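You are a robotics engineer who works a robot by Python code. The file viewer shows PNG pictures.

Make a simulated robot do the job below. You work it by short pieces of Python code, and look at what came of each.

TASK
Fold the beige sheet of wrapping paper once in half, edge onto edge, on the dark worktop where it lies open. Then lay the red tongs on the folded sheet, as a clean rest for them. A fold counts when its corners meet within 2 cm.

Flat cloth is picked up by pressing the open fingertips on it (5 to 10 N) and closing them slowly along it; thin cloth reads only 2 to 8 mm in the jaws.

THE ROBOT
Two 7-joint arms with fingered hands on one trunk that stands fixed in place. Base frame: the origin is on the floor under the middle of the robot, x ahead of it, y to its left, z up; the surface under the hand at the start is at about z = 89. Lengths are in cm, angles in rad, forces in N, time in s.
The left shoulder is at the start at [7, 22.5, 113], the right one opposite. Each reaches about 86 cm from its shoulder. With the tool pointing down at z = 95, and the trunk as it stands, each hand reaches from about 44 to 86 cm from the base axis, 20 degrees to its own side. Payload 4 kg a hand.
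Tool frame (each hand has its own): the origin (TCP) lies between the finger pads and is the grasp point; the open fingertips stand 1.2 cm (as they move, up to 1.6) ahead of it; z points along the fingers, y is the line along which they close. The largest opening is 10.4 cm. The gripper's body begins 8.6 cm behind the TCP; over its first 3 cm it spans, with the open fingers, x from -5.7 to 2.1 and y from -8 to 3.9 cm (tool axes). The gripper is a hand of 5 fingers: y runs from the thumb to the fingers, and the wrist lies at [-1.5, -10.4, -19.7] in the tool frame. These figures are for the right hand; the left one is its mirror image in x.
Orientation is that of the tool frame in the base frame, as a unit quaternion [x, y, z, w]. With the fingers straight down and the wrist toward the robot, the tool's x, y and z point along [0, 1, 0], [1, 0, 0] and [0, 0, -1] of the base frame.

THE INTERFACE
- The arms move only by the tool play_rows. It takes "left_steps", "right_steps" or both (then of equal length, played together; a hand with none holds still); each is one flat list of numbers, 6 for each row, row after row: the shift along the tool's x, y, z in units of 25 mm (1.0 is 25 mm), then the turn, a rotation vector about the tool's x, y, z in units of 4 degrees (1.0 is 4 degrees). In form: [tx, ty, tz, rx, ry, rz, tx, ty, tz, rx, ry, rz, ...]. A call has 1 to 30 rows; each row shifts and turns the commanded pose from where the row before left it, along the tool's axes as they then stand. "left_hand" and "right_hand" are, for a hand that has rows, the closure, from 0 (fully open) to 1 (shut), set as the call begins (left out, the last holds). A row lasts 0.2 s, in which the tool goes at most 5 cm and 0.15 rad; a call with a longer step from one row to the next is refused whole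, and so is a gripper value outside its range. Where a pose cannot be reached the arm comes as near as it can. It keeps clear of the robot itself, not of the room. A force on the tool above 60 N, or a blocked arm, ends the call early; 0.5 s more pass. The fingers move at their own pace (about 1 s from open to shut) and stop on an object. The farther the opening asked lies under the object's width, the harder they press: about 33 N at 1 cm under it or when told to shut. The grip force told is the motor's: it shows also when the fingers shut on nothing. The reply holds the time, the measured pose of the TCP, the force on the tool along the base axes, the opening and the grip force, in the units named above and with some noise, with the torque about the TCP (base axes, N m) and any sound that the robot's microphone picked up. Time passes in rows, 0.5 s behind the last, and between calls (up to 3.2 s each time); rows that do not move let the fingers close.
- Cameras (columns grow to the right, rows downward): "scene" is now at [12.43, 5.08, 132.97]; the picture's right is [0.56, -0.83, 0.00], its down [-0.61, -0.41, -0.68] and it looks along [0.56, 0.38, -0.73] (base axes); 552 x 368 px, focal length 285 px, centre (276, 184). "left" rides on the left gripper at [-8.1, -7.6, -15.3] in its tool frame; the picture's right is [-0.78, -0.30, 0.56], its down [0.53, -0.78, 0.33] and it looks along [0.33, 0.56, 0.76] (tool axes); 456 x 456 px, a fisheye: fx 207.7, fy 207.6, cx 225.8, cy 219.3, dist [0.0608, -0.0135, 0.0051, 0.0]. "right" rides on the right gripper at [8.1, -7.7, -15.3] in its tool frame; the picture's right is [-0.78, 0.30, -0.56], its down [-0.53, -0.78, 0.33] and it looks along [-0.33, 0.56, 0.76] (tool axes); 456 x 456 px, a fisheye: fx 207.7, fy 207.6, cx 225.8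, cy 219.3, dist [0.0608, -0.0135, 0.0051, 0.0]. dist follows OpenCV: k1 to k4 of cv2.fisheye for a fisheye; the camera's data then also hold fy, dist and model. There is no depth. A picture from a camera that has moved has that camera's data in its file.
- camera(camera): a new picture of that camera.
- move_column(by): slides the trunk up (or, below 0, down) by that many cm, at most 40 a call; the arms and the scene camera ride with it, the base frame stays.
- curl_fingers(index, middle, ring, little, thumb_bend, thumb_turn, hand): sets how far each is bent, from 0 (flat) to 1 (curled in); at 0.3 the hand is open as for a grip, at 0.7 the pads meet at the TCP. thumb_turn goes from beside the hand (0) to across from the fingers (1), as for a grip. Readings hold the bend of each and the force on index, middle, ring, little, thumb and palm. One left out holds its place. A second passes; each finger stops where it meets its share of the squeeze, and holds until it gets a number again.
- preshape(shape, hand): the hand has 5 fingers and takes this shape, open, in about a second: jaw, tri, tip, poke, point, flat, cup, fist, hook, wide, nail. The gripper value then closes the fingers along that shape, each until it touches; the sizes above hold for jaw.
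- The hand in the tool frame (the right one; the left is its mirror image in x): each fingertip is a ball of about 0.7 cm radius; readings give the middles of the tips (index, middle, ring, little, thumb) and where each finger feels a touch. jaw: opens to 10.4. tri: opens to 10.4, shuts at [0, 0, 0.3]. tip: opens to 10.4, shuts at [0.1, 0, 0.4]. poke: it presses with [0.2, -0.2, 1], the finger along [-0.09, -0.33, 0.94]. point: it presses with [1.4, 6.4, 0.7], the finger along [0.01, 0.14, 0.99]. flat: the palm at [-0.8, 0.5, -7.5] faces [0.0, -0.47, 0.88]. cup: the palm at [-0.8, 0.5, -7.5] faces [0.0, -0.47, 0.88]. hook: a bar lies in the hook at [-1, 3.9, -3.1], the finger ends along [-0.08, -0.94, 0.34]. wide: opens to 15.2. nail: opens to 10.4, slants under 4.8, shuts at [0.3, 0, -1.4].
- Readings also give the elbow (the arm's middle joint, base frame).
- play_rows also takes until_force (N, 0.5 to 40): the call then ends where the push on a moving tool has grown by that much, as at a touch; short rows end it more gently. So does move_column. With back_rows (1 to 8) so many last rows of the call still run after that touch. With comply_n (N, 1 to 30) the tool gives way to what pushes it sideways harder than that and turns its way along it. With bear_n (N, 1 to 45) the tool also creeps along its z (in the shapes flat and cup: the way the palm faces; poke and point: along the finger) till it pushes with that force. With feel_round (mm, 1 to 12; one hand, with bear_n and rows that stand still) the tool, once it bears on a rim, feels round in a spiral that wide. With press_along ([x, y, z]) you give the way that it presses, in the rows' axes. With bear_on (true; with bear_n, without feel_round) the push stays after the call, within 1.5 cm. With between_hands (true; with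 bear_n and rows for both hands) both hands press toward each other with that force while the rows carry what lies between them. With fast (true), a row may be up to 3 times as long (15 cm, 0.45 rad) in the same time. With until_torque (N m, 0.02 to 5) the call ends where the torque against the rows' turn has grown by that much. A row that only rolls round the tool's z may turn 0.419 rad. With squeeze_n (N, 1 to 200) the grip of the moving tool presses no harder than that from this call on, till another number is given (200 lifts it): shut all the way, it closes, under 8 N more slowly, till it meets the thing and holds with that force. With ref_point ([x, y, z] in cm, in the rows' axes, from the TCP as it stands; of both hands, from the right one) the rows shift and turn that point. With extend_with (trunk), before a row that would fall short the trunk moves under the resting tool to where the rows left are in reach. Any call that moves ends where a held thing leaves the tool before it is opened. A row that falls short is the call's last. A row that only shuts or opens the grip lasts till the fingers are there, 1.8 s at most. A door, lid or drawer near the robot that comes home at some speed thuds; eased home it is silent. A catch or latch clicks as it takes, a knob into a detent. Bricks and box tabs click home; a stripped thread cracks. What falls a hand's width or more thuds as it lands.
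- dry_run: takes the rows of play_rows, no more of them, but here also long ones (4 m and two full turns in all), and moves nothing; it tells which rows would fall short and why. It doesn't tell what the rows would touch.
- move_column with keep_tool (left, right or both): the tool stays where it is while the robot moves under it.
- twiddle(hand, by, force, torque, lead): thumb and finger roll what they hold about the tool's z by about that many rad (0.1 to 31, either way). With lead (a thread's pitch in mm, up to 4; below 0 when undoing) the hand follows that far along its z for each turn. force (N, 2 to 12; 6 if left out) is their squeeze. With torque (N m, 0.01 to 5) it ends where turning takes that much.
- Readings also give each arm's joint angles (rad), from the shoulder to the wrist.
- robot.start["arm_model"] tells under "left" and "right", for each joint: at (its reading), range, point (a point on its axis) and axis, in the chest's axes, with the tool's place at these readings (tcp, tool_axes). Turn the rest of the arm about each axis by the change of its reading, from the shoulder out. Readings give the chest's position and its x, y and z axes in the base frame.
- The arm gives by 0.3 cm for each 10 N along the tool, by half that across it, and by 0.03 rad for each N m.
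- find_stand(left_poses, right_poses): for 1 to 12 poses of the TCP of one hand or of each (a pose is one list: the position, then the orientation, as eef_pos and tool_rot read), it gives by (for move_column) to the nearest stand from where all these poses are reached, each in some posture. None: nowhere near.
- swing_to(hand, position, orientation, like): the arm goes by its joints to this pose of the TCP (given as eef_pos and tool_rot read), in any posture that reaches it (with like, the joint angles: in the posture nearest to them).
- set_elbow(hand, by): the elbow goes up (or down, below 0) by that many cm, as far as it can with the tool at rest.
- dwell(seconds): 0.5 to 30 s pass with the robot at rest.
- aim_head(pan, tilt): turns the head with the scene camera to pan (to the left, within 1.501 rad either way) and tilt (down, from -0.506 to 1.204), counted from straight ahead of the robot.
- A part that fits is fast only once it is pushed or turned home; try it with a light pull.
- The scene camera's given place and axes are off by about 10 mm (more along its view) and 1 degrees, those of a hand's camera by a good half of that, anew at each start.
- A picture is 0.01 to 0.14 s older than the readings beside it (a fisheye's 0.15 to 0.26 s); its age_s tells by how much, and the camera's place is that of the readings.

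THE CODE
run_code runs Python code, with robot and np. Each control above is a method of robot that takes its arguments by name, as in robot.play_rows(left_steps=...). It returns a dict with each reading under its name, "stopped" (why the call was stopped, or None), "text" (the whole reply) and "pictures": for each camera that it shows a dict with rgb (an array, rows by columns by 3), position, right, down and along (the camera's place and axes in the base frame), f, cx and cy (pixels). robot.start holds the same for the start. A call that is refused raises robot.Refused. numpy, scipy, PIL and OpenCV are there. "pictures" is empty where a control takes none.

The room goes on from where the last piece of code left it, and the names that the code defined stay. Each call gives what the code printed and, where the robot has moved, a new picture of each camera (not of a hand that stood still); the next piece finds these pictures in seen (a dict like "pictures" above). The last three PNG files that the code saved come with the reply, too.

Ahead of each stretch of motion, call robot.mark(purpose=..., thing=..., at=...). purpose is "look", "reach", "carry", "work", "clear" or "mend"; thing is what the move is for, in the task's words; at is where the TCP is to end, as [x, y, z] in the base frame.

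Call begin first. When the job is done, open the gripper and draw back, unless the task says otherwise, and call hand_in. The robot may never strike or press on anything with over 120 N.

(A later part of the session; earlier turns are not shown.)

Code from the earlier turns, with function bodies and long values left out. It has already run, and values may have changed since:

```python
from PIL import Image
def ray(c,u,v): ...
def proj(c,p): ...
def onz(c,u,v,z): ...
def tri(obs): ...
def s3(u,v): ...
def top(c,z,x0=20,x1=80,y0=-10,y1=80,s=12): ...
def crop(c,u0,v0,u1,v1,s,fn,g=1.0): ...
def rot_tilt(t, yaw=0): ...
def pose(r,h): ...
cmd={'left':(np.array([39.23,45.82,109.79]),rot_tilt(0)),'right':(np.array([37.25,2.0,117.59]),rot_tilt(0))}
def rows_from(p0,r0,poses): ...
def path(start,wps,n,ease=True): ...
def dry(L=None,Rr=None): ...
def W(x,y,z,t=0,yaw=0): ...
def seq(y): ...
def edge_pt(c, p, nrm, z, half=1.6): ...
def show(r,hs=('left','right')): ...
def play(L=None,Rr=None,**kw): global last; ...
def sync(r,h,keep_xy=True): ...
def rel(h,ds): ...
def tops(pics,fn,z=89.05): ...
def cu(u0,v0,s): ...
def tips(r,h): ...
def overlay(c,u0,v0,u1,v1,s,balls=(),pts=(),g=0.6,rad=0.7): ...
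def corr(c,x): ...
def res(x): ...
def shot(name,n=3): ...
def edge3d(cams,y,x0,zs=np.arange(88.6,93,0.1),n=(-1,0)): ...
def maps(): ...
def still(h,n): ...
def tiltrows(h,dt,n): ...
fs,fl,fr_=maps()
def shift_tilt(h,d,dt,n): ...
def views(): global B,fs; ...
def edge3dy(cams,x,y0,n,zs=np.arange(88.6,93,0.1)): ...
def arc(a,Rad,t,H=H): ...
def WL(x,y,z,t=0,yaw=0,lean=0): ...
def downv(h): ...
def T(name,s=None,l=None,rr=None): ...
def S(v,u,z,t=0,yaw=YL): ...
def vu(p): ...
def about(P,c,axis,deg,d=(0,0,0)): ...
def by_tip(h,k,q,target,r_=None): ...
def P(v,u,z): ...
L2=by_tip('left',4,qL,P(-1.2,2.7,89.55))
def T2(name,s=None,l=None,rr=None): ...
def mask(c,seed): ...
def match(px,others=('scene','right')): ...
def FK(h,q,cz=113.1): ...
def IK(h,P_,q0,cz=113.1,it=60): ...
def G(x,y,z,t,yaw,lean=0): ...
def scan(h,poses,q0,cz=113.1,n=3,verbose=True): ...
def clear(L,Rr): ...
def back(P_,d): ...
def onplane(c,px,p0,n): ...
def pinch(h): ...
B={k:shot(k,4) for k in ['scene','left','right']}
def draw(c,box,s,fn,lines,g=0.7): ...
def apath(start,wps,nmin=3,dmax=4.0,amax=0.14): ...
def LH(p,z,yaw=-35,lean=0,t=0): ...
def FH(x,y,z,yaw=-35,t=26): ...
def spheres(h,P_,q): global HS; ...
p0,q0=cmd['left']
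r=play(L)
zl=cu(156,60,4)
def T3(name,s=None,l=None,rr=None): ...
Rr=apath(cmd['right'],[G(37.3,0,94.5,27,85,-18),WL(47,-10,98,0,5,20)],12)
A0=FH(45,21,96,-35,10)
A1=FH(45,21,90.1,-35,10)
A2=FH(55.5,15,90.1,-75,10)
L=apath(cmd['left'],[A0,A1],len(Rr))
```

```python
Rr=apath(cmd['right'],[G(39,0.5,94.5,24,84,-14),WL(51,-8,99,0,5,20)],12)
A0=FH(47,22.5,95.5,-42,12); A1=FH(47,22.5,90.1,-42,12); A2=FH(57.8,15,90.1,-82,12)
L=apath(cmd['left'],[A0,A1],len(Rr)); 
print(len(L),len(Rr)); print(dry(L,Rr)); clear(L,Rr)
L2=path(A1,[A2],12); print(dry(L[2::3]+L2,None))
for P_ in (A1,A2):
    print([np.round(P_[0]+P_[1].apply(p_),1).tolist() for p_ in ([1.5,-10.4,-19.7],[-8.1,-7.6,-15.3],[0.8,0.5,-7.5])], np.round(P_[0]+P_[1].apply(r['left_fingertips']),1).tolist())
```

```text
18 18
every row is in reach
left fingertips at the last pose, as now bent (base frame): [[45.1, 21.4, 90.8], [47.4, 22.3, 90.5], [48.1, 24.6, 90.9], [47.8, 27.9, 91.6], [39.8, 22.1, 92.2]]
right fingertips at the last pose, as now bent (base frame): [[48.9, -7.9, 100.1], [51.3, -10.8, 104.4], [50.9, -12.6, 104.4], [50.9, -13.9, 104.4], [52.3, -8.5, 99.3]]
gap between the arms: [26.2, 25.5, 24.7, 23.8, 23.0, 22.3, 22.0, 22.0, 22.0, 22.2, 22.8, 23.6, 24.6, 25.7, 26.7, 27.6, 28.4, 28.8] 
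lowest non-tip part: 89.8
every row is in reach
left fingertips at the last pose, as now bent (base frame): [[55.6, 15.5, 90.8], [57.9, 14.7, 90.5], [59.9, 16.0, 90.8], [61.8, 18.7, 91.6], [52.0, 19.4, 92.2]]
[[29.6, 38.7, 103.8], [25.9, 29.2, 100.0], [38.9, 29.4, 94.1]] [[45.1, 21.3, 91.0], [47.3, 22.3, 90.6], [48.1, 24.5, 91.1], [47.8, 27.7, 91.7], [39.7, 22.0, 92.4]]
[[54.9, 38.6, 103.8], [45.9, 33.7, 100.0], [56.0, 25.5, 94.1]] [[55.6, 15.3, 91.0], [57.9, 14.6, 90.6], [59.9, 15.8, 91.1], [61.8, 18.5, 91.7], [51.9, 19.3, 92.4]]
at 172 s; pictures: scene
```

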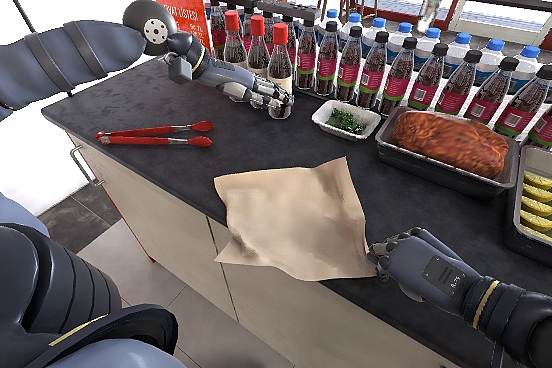

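```python
A0=FH(47,22.5,95.5,-42,17); A1=FH(47,22.5,90.1,-42,17); A2=FH(57.6,15,90.1,-82,17)
L=apath(cmd['left'],[A0,A1],len(Rr)); print(dry(L,Rr))
robot.mark(purpose='mend',thing='beige sheet of wrapping paper',at=[float(x) for x in A2[0]])
r=play(L,Rr); show(r,['left','right'])
if not r['stopped']:
    r=play(still('left',3)+path(A1,[A2],12),bear_n=12,press_along=downv('left')); show(r,['left'])
    print(np.round(tips(r,'left'),1))
cmd['left']=(pose(r,'left')[0],cmd['left'][1])
views()
```

```text
every row is in reach
left fingertips at the last pose, as now bent (base frame): [[45.0, 21.4, 90.7], [47.3, 22.3, 90.6], [48.0, 24.7, 90.8], [47.6, 27.9, 91.3], [39.6, 22.2, 91.8]]
right fingertips at the last pose, as now bent (base frame): [[48.9, -7.9, 100.1], [51.3, -10.8, 104.4], [50.9, -12.6, 104.4], [50.9, -13.9, 104.4], [52.3, -8.5, 99.3]]
t 175.9 stopped None
left pos [39.26 27.79 85.64] cmd [39.41 27.85 85.84] roterr deg [ 0.32  0.14 -0.13] F [0.4, -0.2, -0.2] M [0.01, -0.03, 0.01] w 9.61 gf 0.1
   ff [0.0, 0.0, 0.0, 0.1, 0.0, 0.1] tips [[-1.07, 9.61, -2.37], [1.13, 10.56, -1.83], [3.31, 9.76, -2.44], [5.52, 7.55, -3.59], [-4.11, 5.56, -4.65]] elbow [4.57, 55.62, 113.23]
right pos [51.04 -7.94 99.19] cmd [51. -8. 99.] roterr deg [-0.28  0.1  -0.04] F [0.1, -0.3, 0.5] M [0.01, 0.02, -0.01] w 0.02 gf 30.0
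   ff [0.0, 0.0, 0.0, 0.0, 0.0, 0.0] tips [[0.27, -0.53, 0.1], [-0.84, -0.38, -4.83], [-2.39, -0.69, -5.66], [-3.75, -0.82, -6.23], [-0.82, 0.03, 0.15]] elbow [29.66, -45.31, 121.11]
t 179.7 stopped None
left pos [55.16 23.84 84.22] cmd [55.23 23.97 85.84] roterr deg [-1.96 -1.1  -0.43] F [-2.5, 1.3, 13.5] M [-1.16, -0.35, -0.17] w 9.61 gf 0.0
   ff [0.1, 0.7, 0.2, 0.0, 0.0, 0.1] tips [[-1.24, 9.59, -2.43], [1.14, 10.63, -1.99], [3.3, 9.74, -2.3], [5.52, 7.55, -3.59], [-4.11, 5.56, -4.65]] elbow [25.98, 49.06, 108.26]
[[54.9 15.5 89.6]
 [57.5 14.7 89.6]
 [59.5 15.9 89.6]
 [61.3 18.6 90.2]
 [51.5 19.6 90.4]]
at 183 s; pictures: scene, right, left, a.png, b.png, c.png
```

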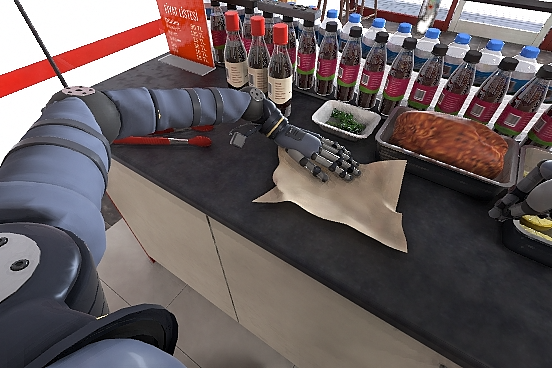

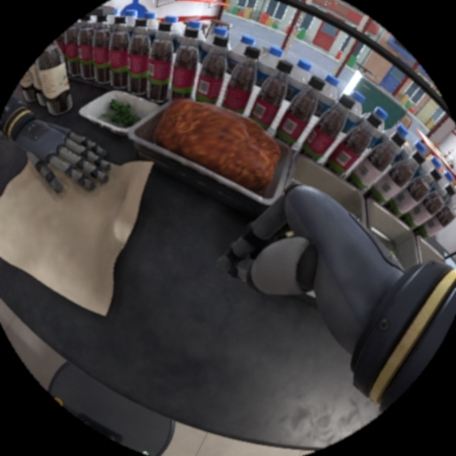

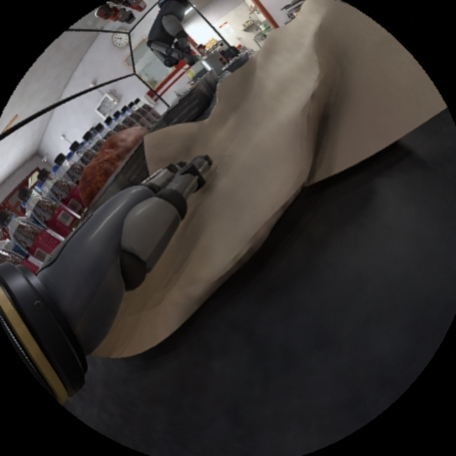

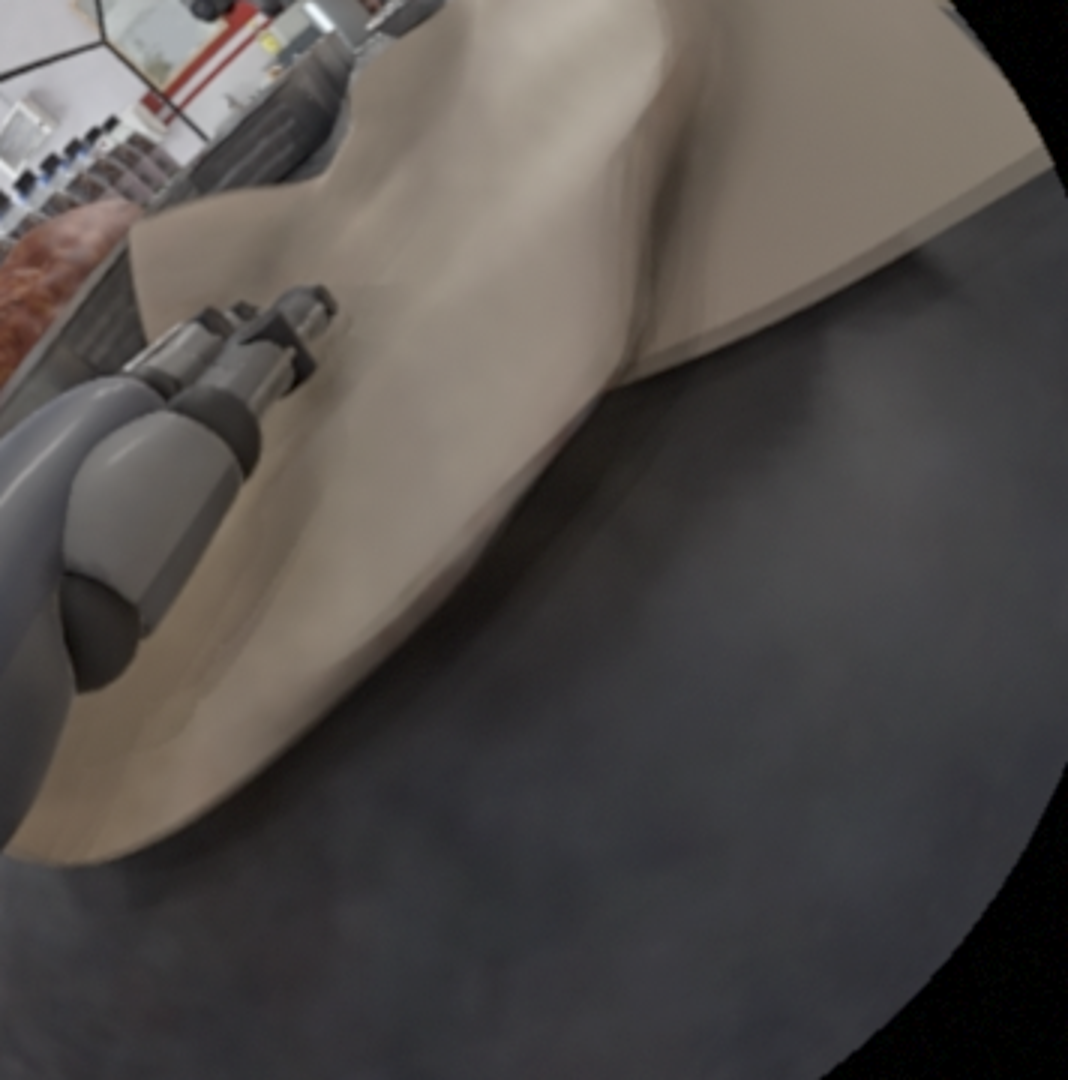

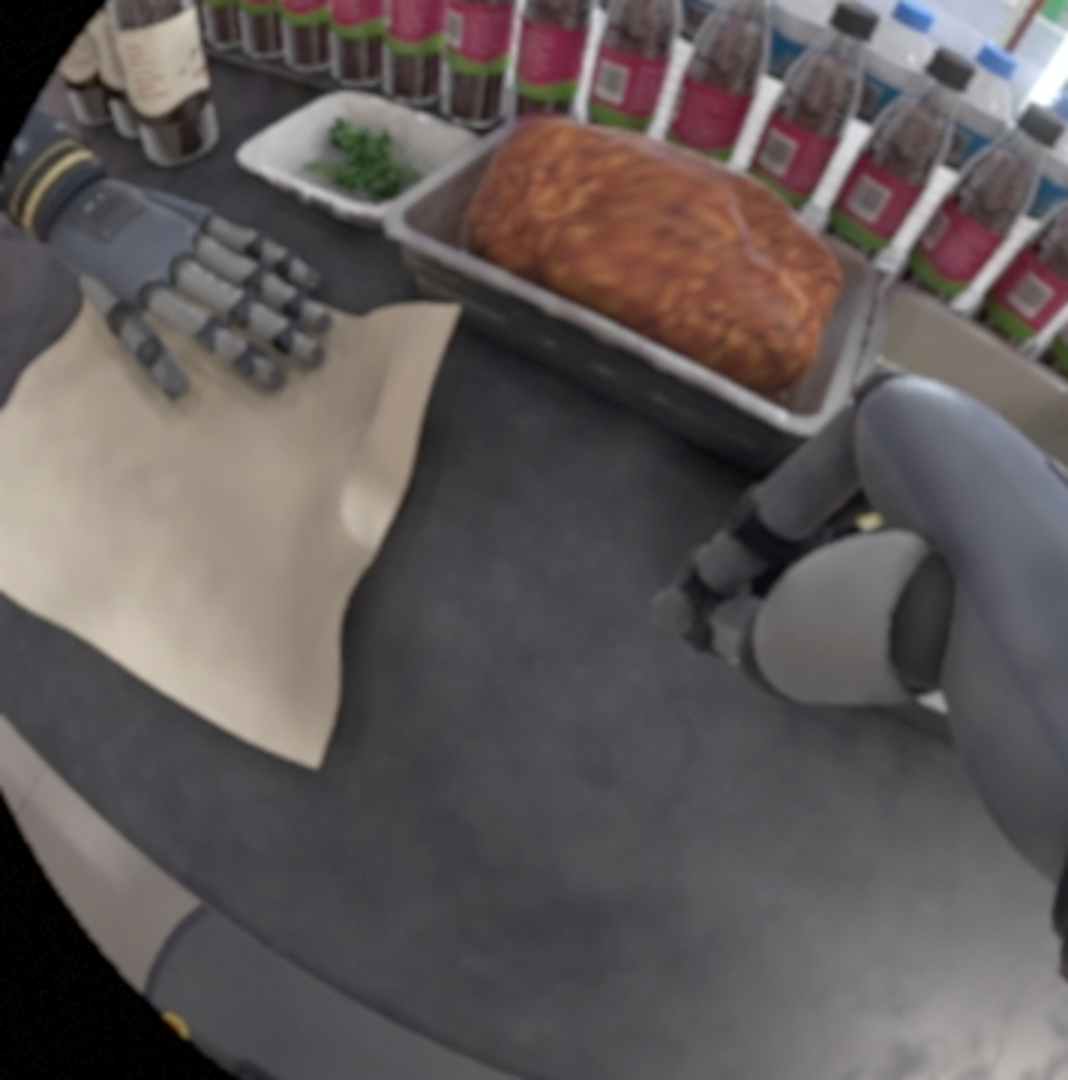

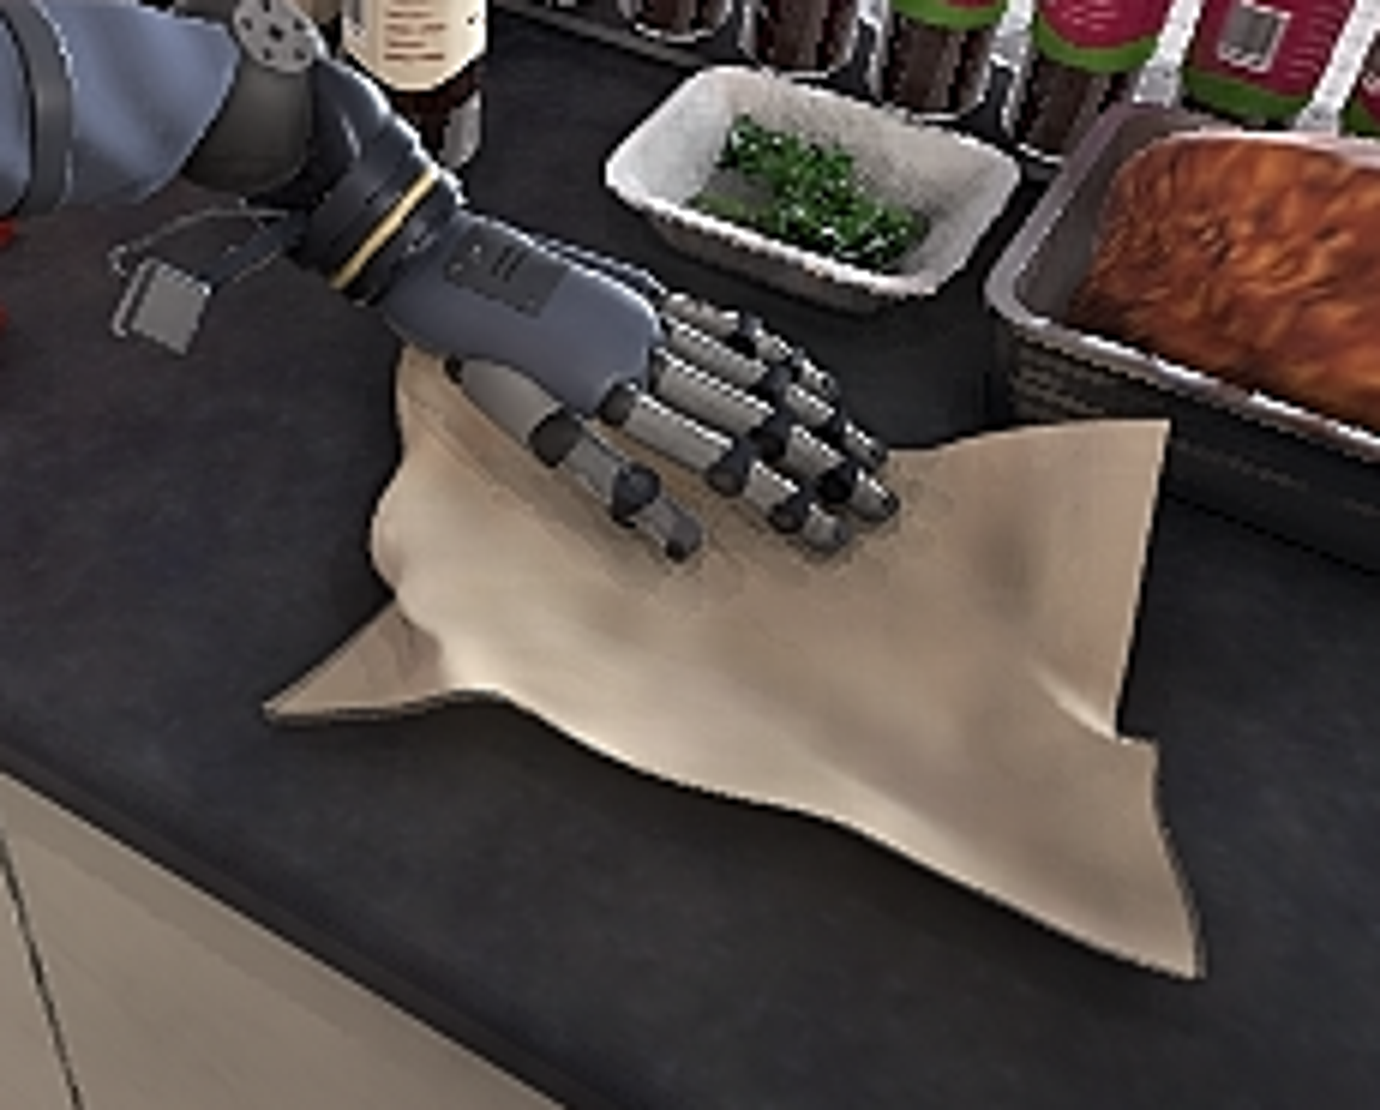

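```python
zl=fl
NR=T3('NR',(1200,978),None,(319,770)); FR=T3('FR',(1168,422),(130,228),(461,305)); T3('step',(1155,745),None,(375,548)); T3('valley far',(915,452),None,(355,315))
crop(B['left'],200,0,456,256,4,'a.png',0.7)
print(onz(B['scene'],*fs(265,712),91),onz(B['scene'],*fs(265,712),94))
robot.mark(purpose='mend',thing='beige sheet of wrapping paper',at=[51,-8,99])
r=robot.preshape(shape='flat',hand='right'); show(r,['left','right'])
```

```text
NR [41.3  0.  94. ] err 0.1
FR [60.8  6.8 95. ] err 0.8
step [49.5  3.3 92.7] err 1.0
valley far [61.2 14.6 89.4] err 0.2
[36.91 26.71 91.  ] [35.11 25.17 94.  ]
t 183.8 stopped None
left pos [55.23 23.76 84.25] cmd [55.16 23.84 84.22] roterr deg [-2.08 -0.96 -0.23] F [-0.2, 0.8, 12.5] M [-1.18, -0.18, -0.09] w 0.01 gf 0.1
   ff [0.1, 1.0, 0.0, 0.0, 0.0, 0.1] tips [[-1.14, 9.53, -2.4], [1.14, 10.63, -1.99], [3.29, 9.78, -2.41], [5.52, 7.55, -3.59], [-4.11, 5.56, -4.65]] elbow [25.98, 49.06, 108.26]
right pos [50.82 -7.96 99.21] cmd [51. -8. 99.] roterr deg [-0.2 -0.   0.1] F [0.0, 0.0, 0.1] M [-0.01, -0.02, 0.0] w 9.59 gf 0.1
   ff [0.1, 0.0, 0.0, 0.1, 0.1, 0.1] tips [[1.18, 9.27, -1.95], [-1.12, 9.94, -1.35], [-3.22, 9.15, -1.74], [-5.58, 6.85, -3.01], [4.53, 5.21, -4.47]] elbow [29.65, -45.63, 120.89]
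at 184 s; pictures: scene, right, a.png
```

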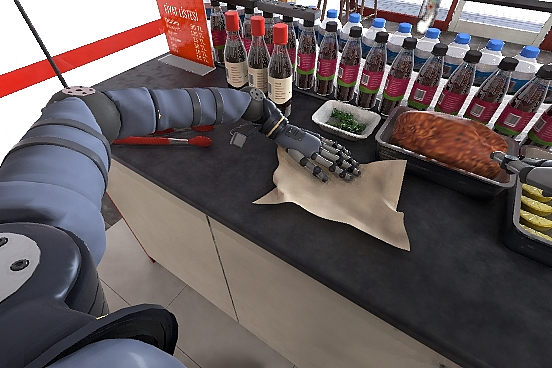

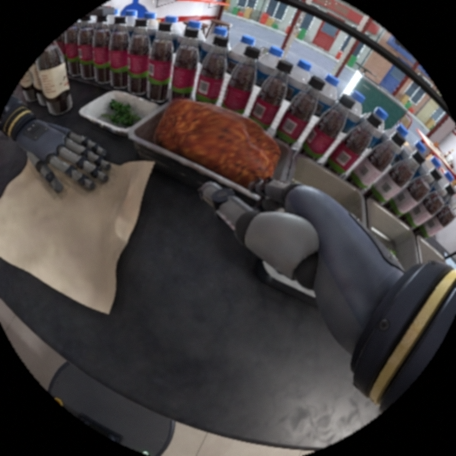

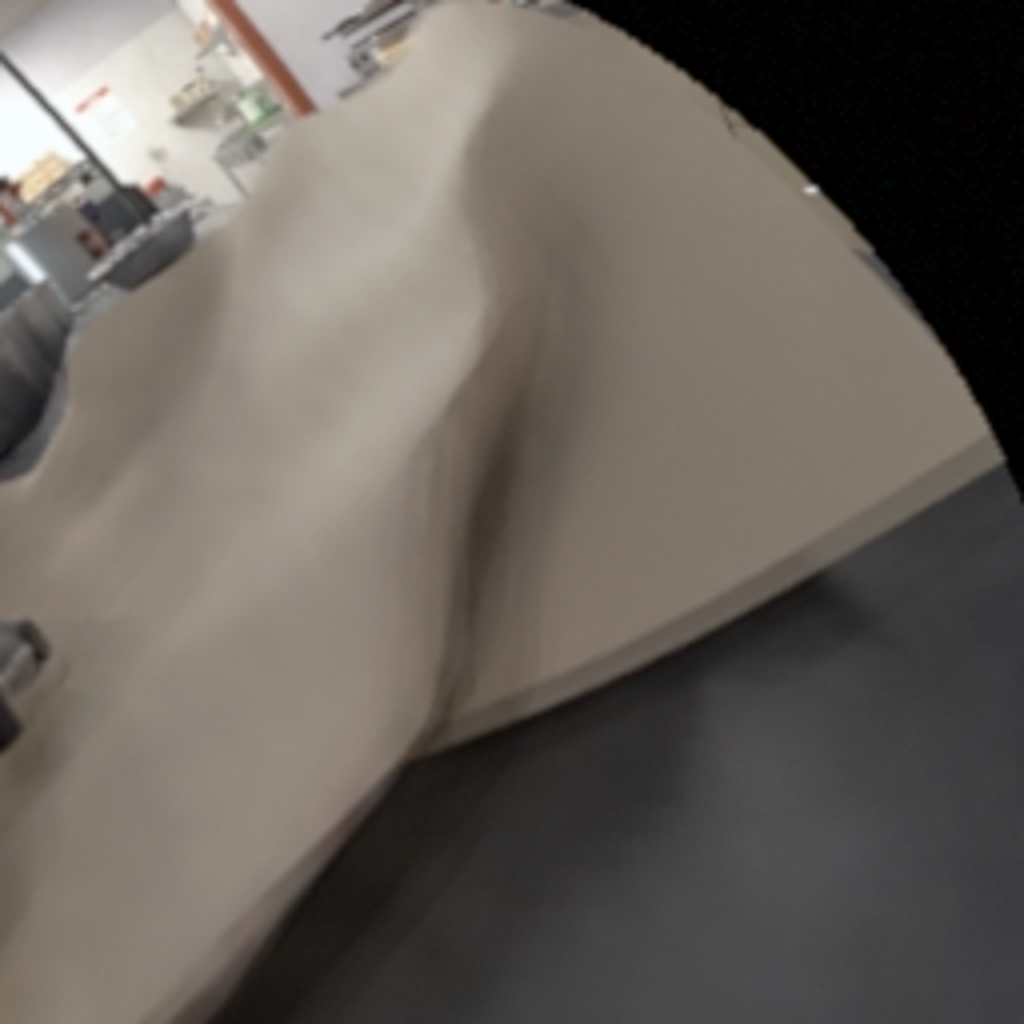

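```python
def FHR(x,y,z,yaw=10,t=26):
    q=rot_tilt(t,yaw); return (np.array([x,y,z])-q.apply([-1.1,10.06,-1.38]),q)
cmd['left']=(pose(r,'left')[0],cmd['left'][1])
A3=about(cmd['left'],np.array([50,17,90.]),[0,0,1],-10,(-1.5,1,0))
Rr=apath(cmd['right'],[FHR(58,1,103,8,15),FHR(57.7,6.3,98),FHR(57.7,6.6,90.5)],14)
L=path(cmd['left'],[A3],6); L+=[A3]*(len(Rr)-6)
print(dry(L,Rr)); clear(L,Rr)
```

```text
every row is in reach
left fingertips at the last pose, as now bent (base frame): [[53.3, 15.6, 88.4], [55.5, 14.4, 88.3], [57.8, 15.2, 88.5], [60.1, 17.7, 89.0], [50.5, 20.2, 89.5]]
right fingertips at the last pose, as now bent (base frame): [[56.3, 8.6, 90.8], [57.6, 6.6, 90.4], [57.0, 4.4, 90.5], [55.0, 1.6, 90.7], [51.1, 11.1, 91.3]]
gap between the arms: [22.6, 21.4, 20.1, 18.7, 17.5, 16.5, 15.4, 13.3, 10.8, 8.6, 6.8, 5.1, 3.9, 3.2] 
lowest non-tip part: 87.5
at 184 s; pictures: scene
```

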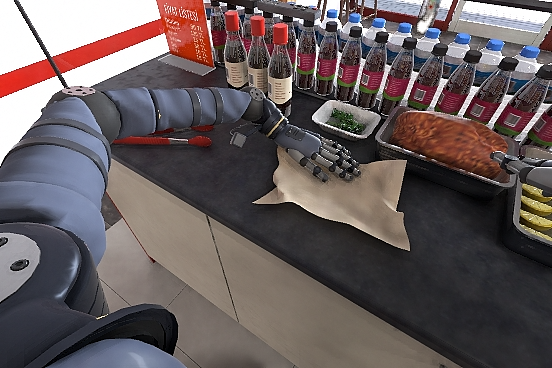

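```python
robot.mark(purpose='mend',thing='beige sheet of wrapping paper',at=[float(x) for x in Rr[-1][0]])
r=play(L,Rr); show(r,['left','right'])
r=play(None,still('right',7),bear_n=20,press_along=downv('right'),bear_on=True); show(r,['left','right'])
print(np.round(tips(r,'right'),1))
cmd['right']=(pose(r,'right')[0],cmd['right'][1])
views()
```

```text
t 187.2 stopped None
left pos [55.01 23.88 84.18] cmd [54.82 23.75 84.25] roterr deg [-2.12 -0.15  0.75] F [2.5, 0.5, 11.9] M [-1.19, 0.06, 0.26] w 9.63 gf 0.1
   ff [0.0, 1.8, 0.0, 0.0, 0.1, 0.0] tips [[-1.22, 9.62, -2.47], [0.97, 10.59, -1.87], [3.29, 9.78, -2.41], [5.52, 7.55, -3.59], [-4.11, 5.56, -4.65]] elbow [27.6, 47.71, 107.73]
right pos [49.1   6.27 85.04] cmd [49.2   6.22 84.85] roterr deg [-0.08 -0.18  0.14] F [0.6, 0.5, 0.7] M [0.04, -0.02, -0.03] w 9.59 gf 0.1
   ff [0.0, 0.0, 0.0, 0.0, 0.0, 0.0] tips [[1.19, 9.58, -2.47], [-1.1, 10.71, -1.86], [-3.26, 9.69, -2.48], [-5.47, 7.47, -3.61], [3.99, 5.63, -4.73]] elbow [40.16, -23.27, 114.88]
t 189.2 stopped None
left pos [54.85 23.8  84.35] cmd [54.82 23.75 84.25] roterr deg [-2.12 -0.17  0.64] F [3.0, 0.1, 12.7] M [-1.11, 0.11, 0.18] w 9.63 gf 0.0
   ff [0.0, 1.2, 0.0, 0.0, 0.0, 0.1] tips [[-1.15, 9.63, -2.42], [1.07, 10.53, -1.82], [3.13, 9.91, -2.35], [5.52, 7.55, -3.59], [-4.11, 5.56, -4.65]] elbow [27.6, 47.71, 107.73]
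right pos [49.15  6.05 83.07] cmd [49.2   6.22 84.85] roterr deg [ 0.77 -1.04  0.07] F [0.5, -2.4, 12.2] M [0.34, -0.15, 0.03] w 9.59 gf 0.1
   ff [0.0, 0.0, 0.1, 0.0, 0.2, 0.1] tips [[1.14, 9.55, -2.51], [-1.09, 10.66, -2.01], [-3.27, 9.64, -2.48], [-5.47, 7.47, -3.61], [4.08, 5.69, -4.68]] elbow [39.97, -22.64, 113.45]
[[56.2  8.4 89.7]
 [57.8  6.4 89.7]
 [57.1  4.1 89.6]
 [55.   1.5 89.6]
 [51.3 10.5 89.9]]
at 190 s; pictures: scene, right, left, a.png, b.png, c.png
```

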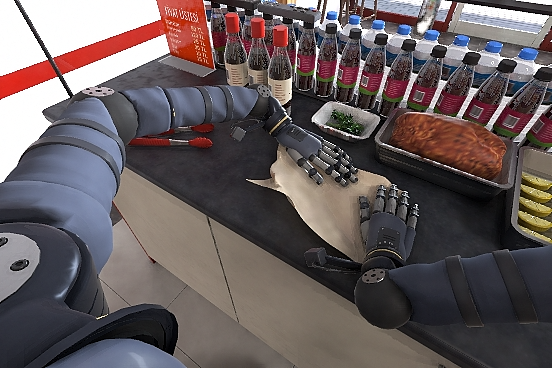

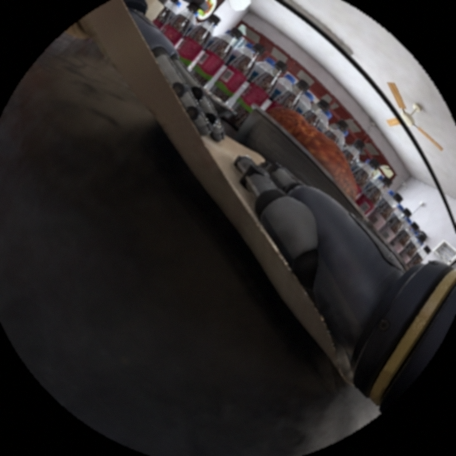

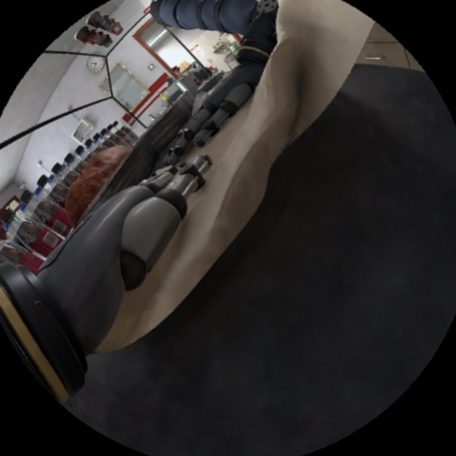

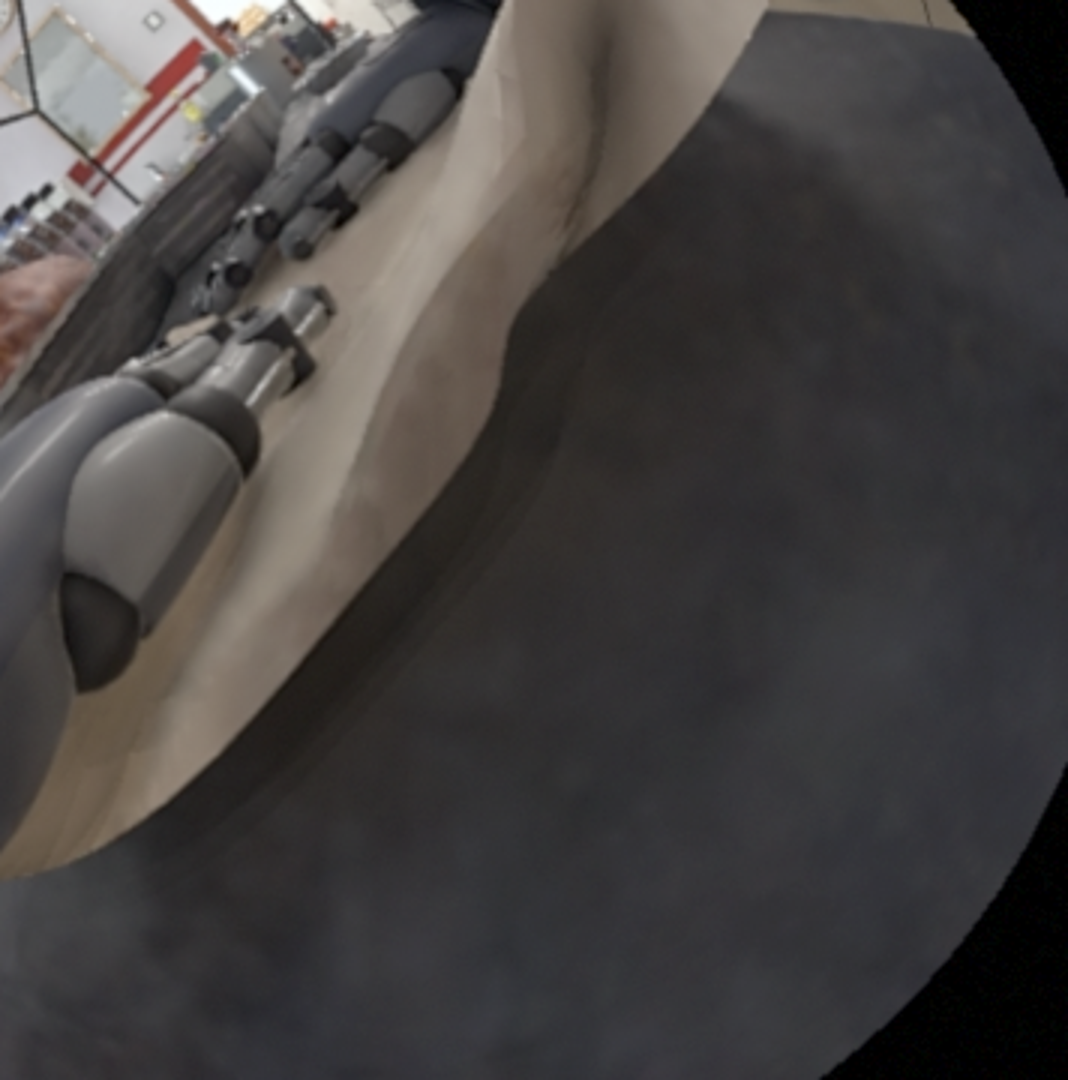

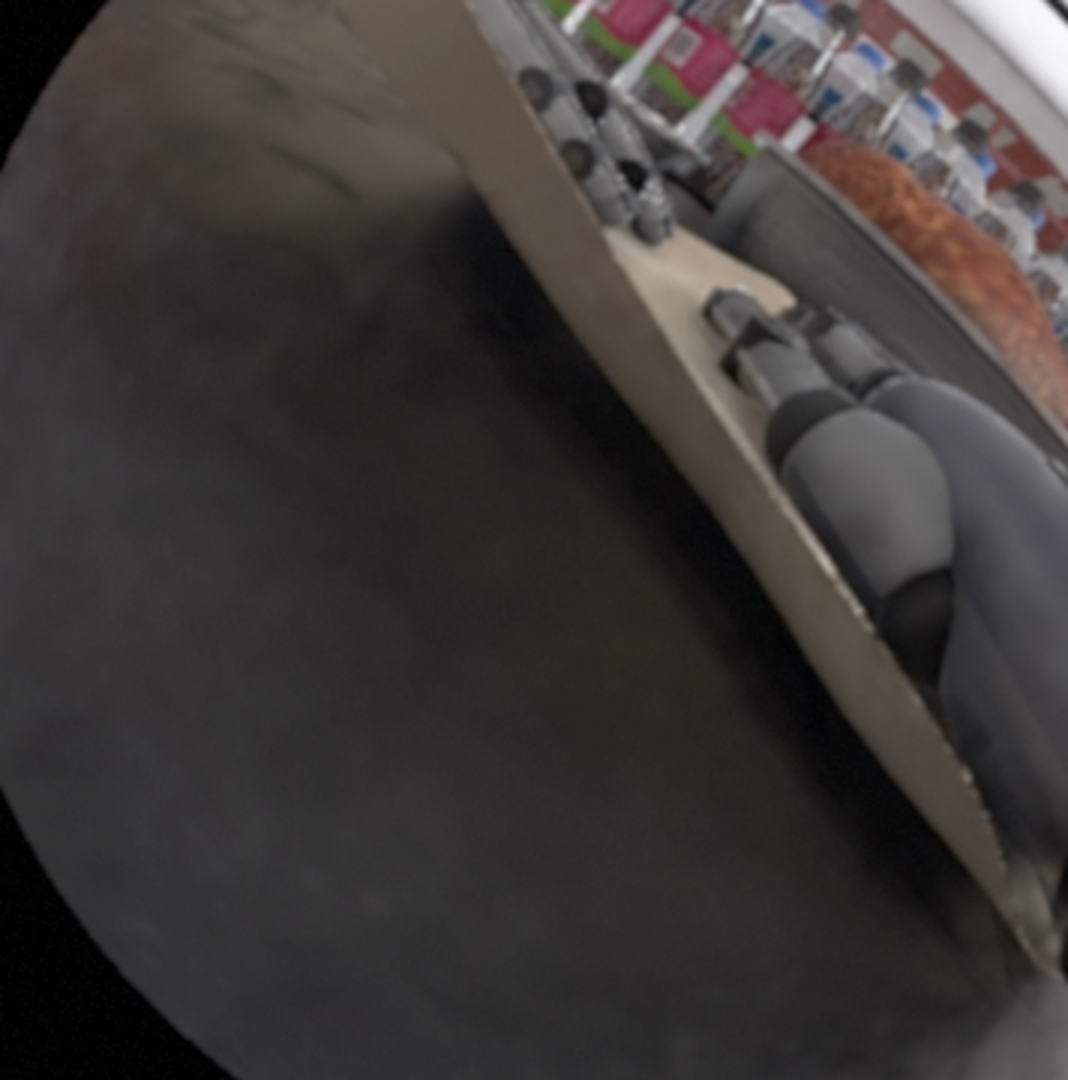

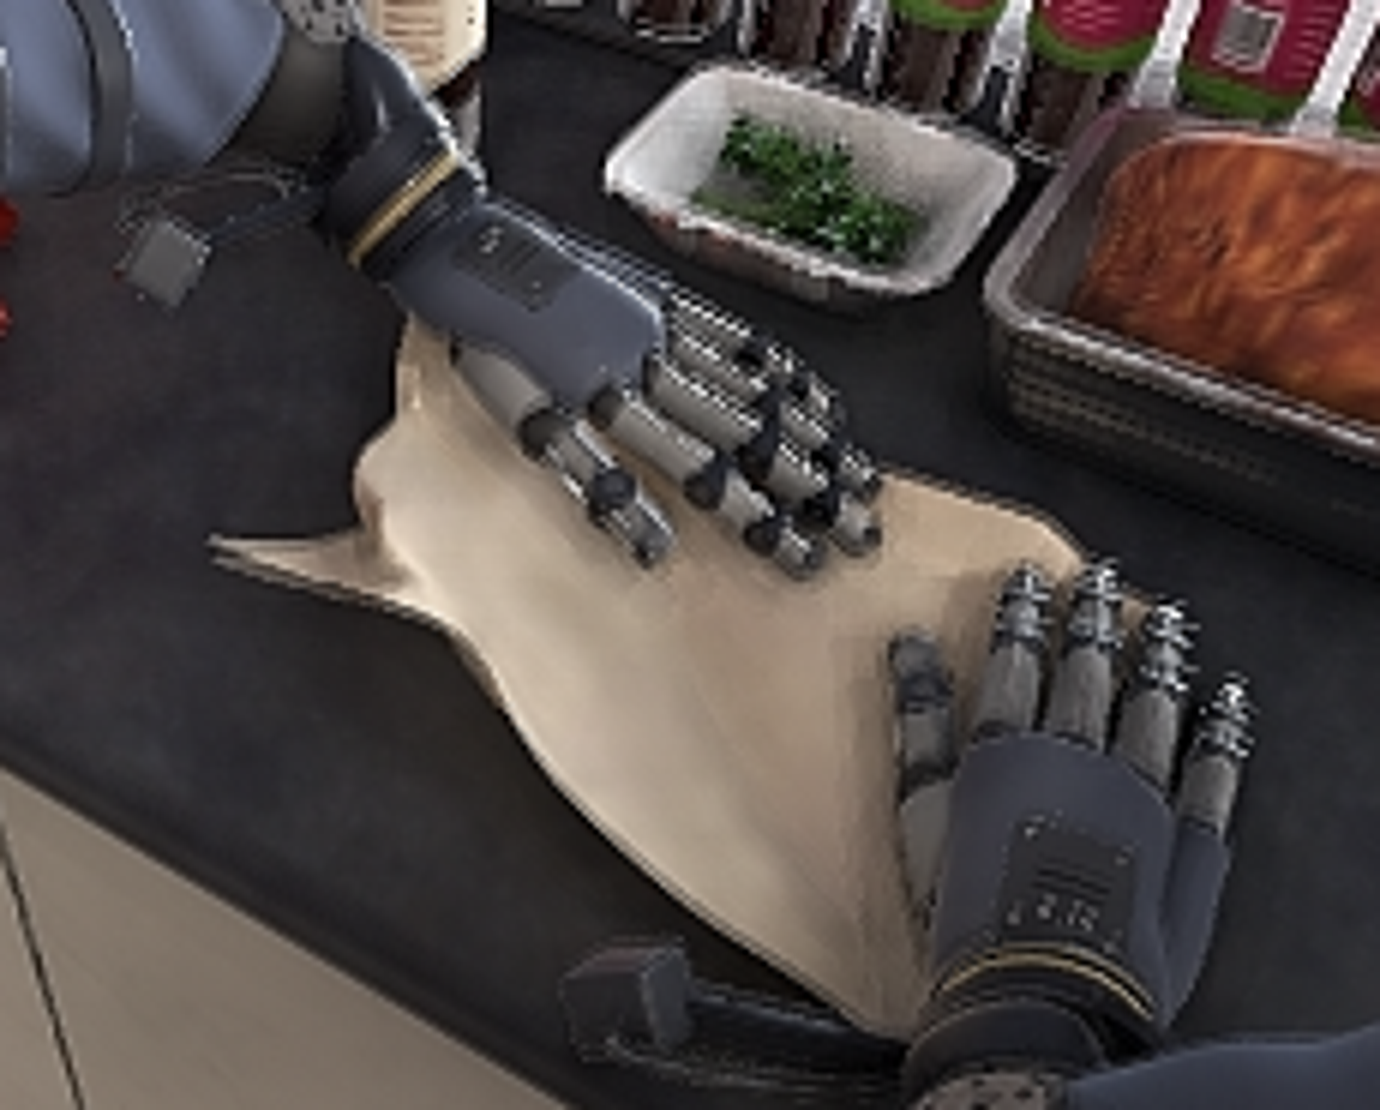

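```python
p0,q0=cmd['left']
H1=FH(47,29,103,-60,0)
L=apath(cmd['left'],[(p0+[0,0.5,5],q0),H1],8); print(dry(L,None)); clear(L,None)
robot.mark(purpose='mend',thing='beige sheet of wrapping paper',at=[float(x) for x in H1[0]])
r=play(L); show(r,['left','right'])
if r['stopped']: cmd['left']=pose(r,'left')
views()
crop(B['left'],156,20,456,320,4,'a.png',0.7); zl=cu(156,20,4)
```

```text
every row is in reach
left fingertips at the last pose, as now bent (base frame): [[44.7, 28.5, 103.1], [47.2, 28.7, 102.6], [48.7, 30.5, 103.1], [49.5, 33.6, 104.4], [40.2, 30.5, 105.4]]
gap between the arms: [3.3, 4.9, 6.9, 9.3, 11.8, 14.2, 16.4, 18.0, 18.4, 18.8] 
lowest non-tip part: 86.3
t 193.1 stopped None
left pos [ 40.97  37.24 100.72] cmd [ 41.02  37.16 101.62] roterr deg [ 0.2  -0.3   0.02] F [-0.2, 0.0, 0.3] M [-0.04, 0.02, 0.04] w 0.0 gf 0.1
   ff [0.1, 0.1, 0.0, 0.0, 0.0, 0.0] tips [[-1.15, 9.63, -2.42], [0.92, 10.65, -1.91], [3.37, 9.72, -2.37], [5.52, 7.55, -3.59], [-4.11, 5.56, -4.65]] elbow [7.77, 55.68, 113.93]
right pos [49.11  6.32 82.94] cmd [49.15  6.05 83.07] roterr deg [ 1.09 -1.35  0.22] F [0.7, -2.2, 20.0] M [0.45, -0.29, -0.01] w 9.59 gf 0.0
   ff [0.1, 0.1, 0.1, 0.0, 0.6, 0.1] tips [[1.3, 9.61, -2.59], [-0.98, 10.55, -1.95], [-3.37, 9.82, -2.39], [-5.47, 7.47, -3.61], [4.08, 5.69, -4.68]] elbow [40.18, -22.27, 114.19]
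at 193 s; pictures: scene, right, left, b.png, c.png, a.png
```

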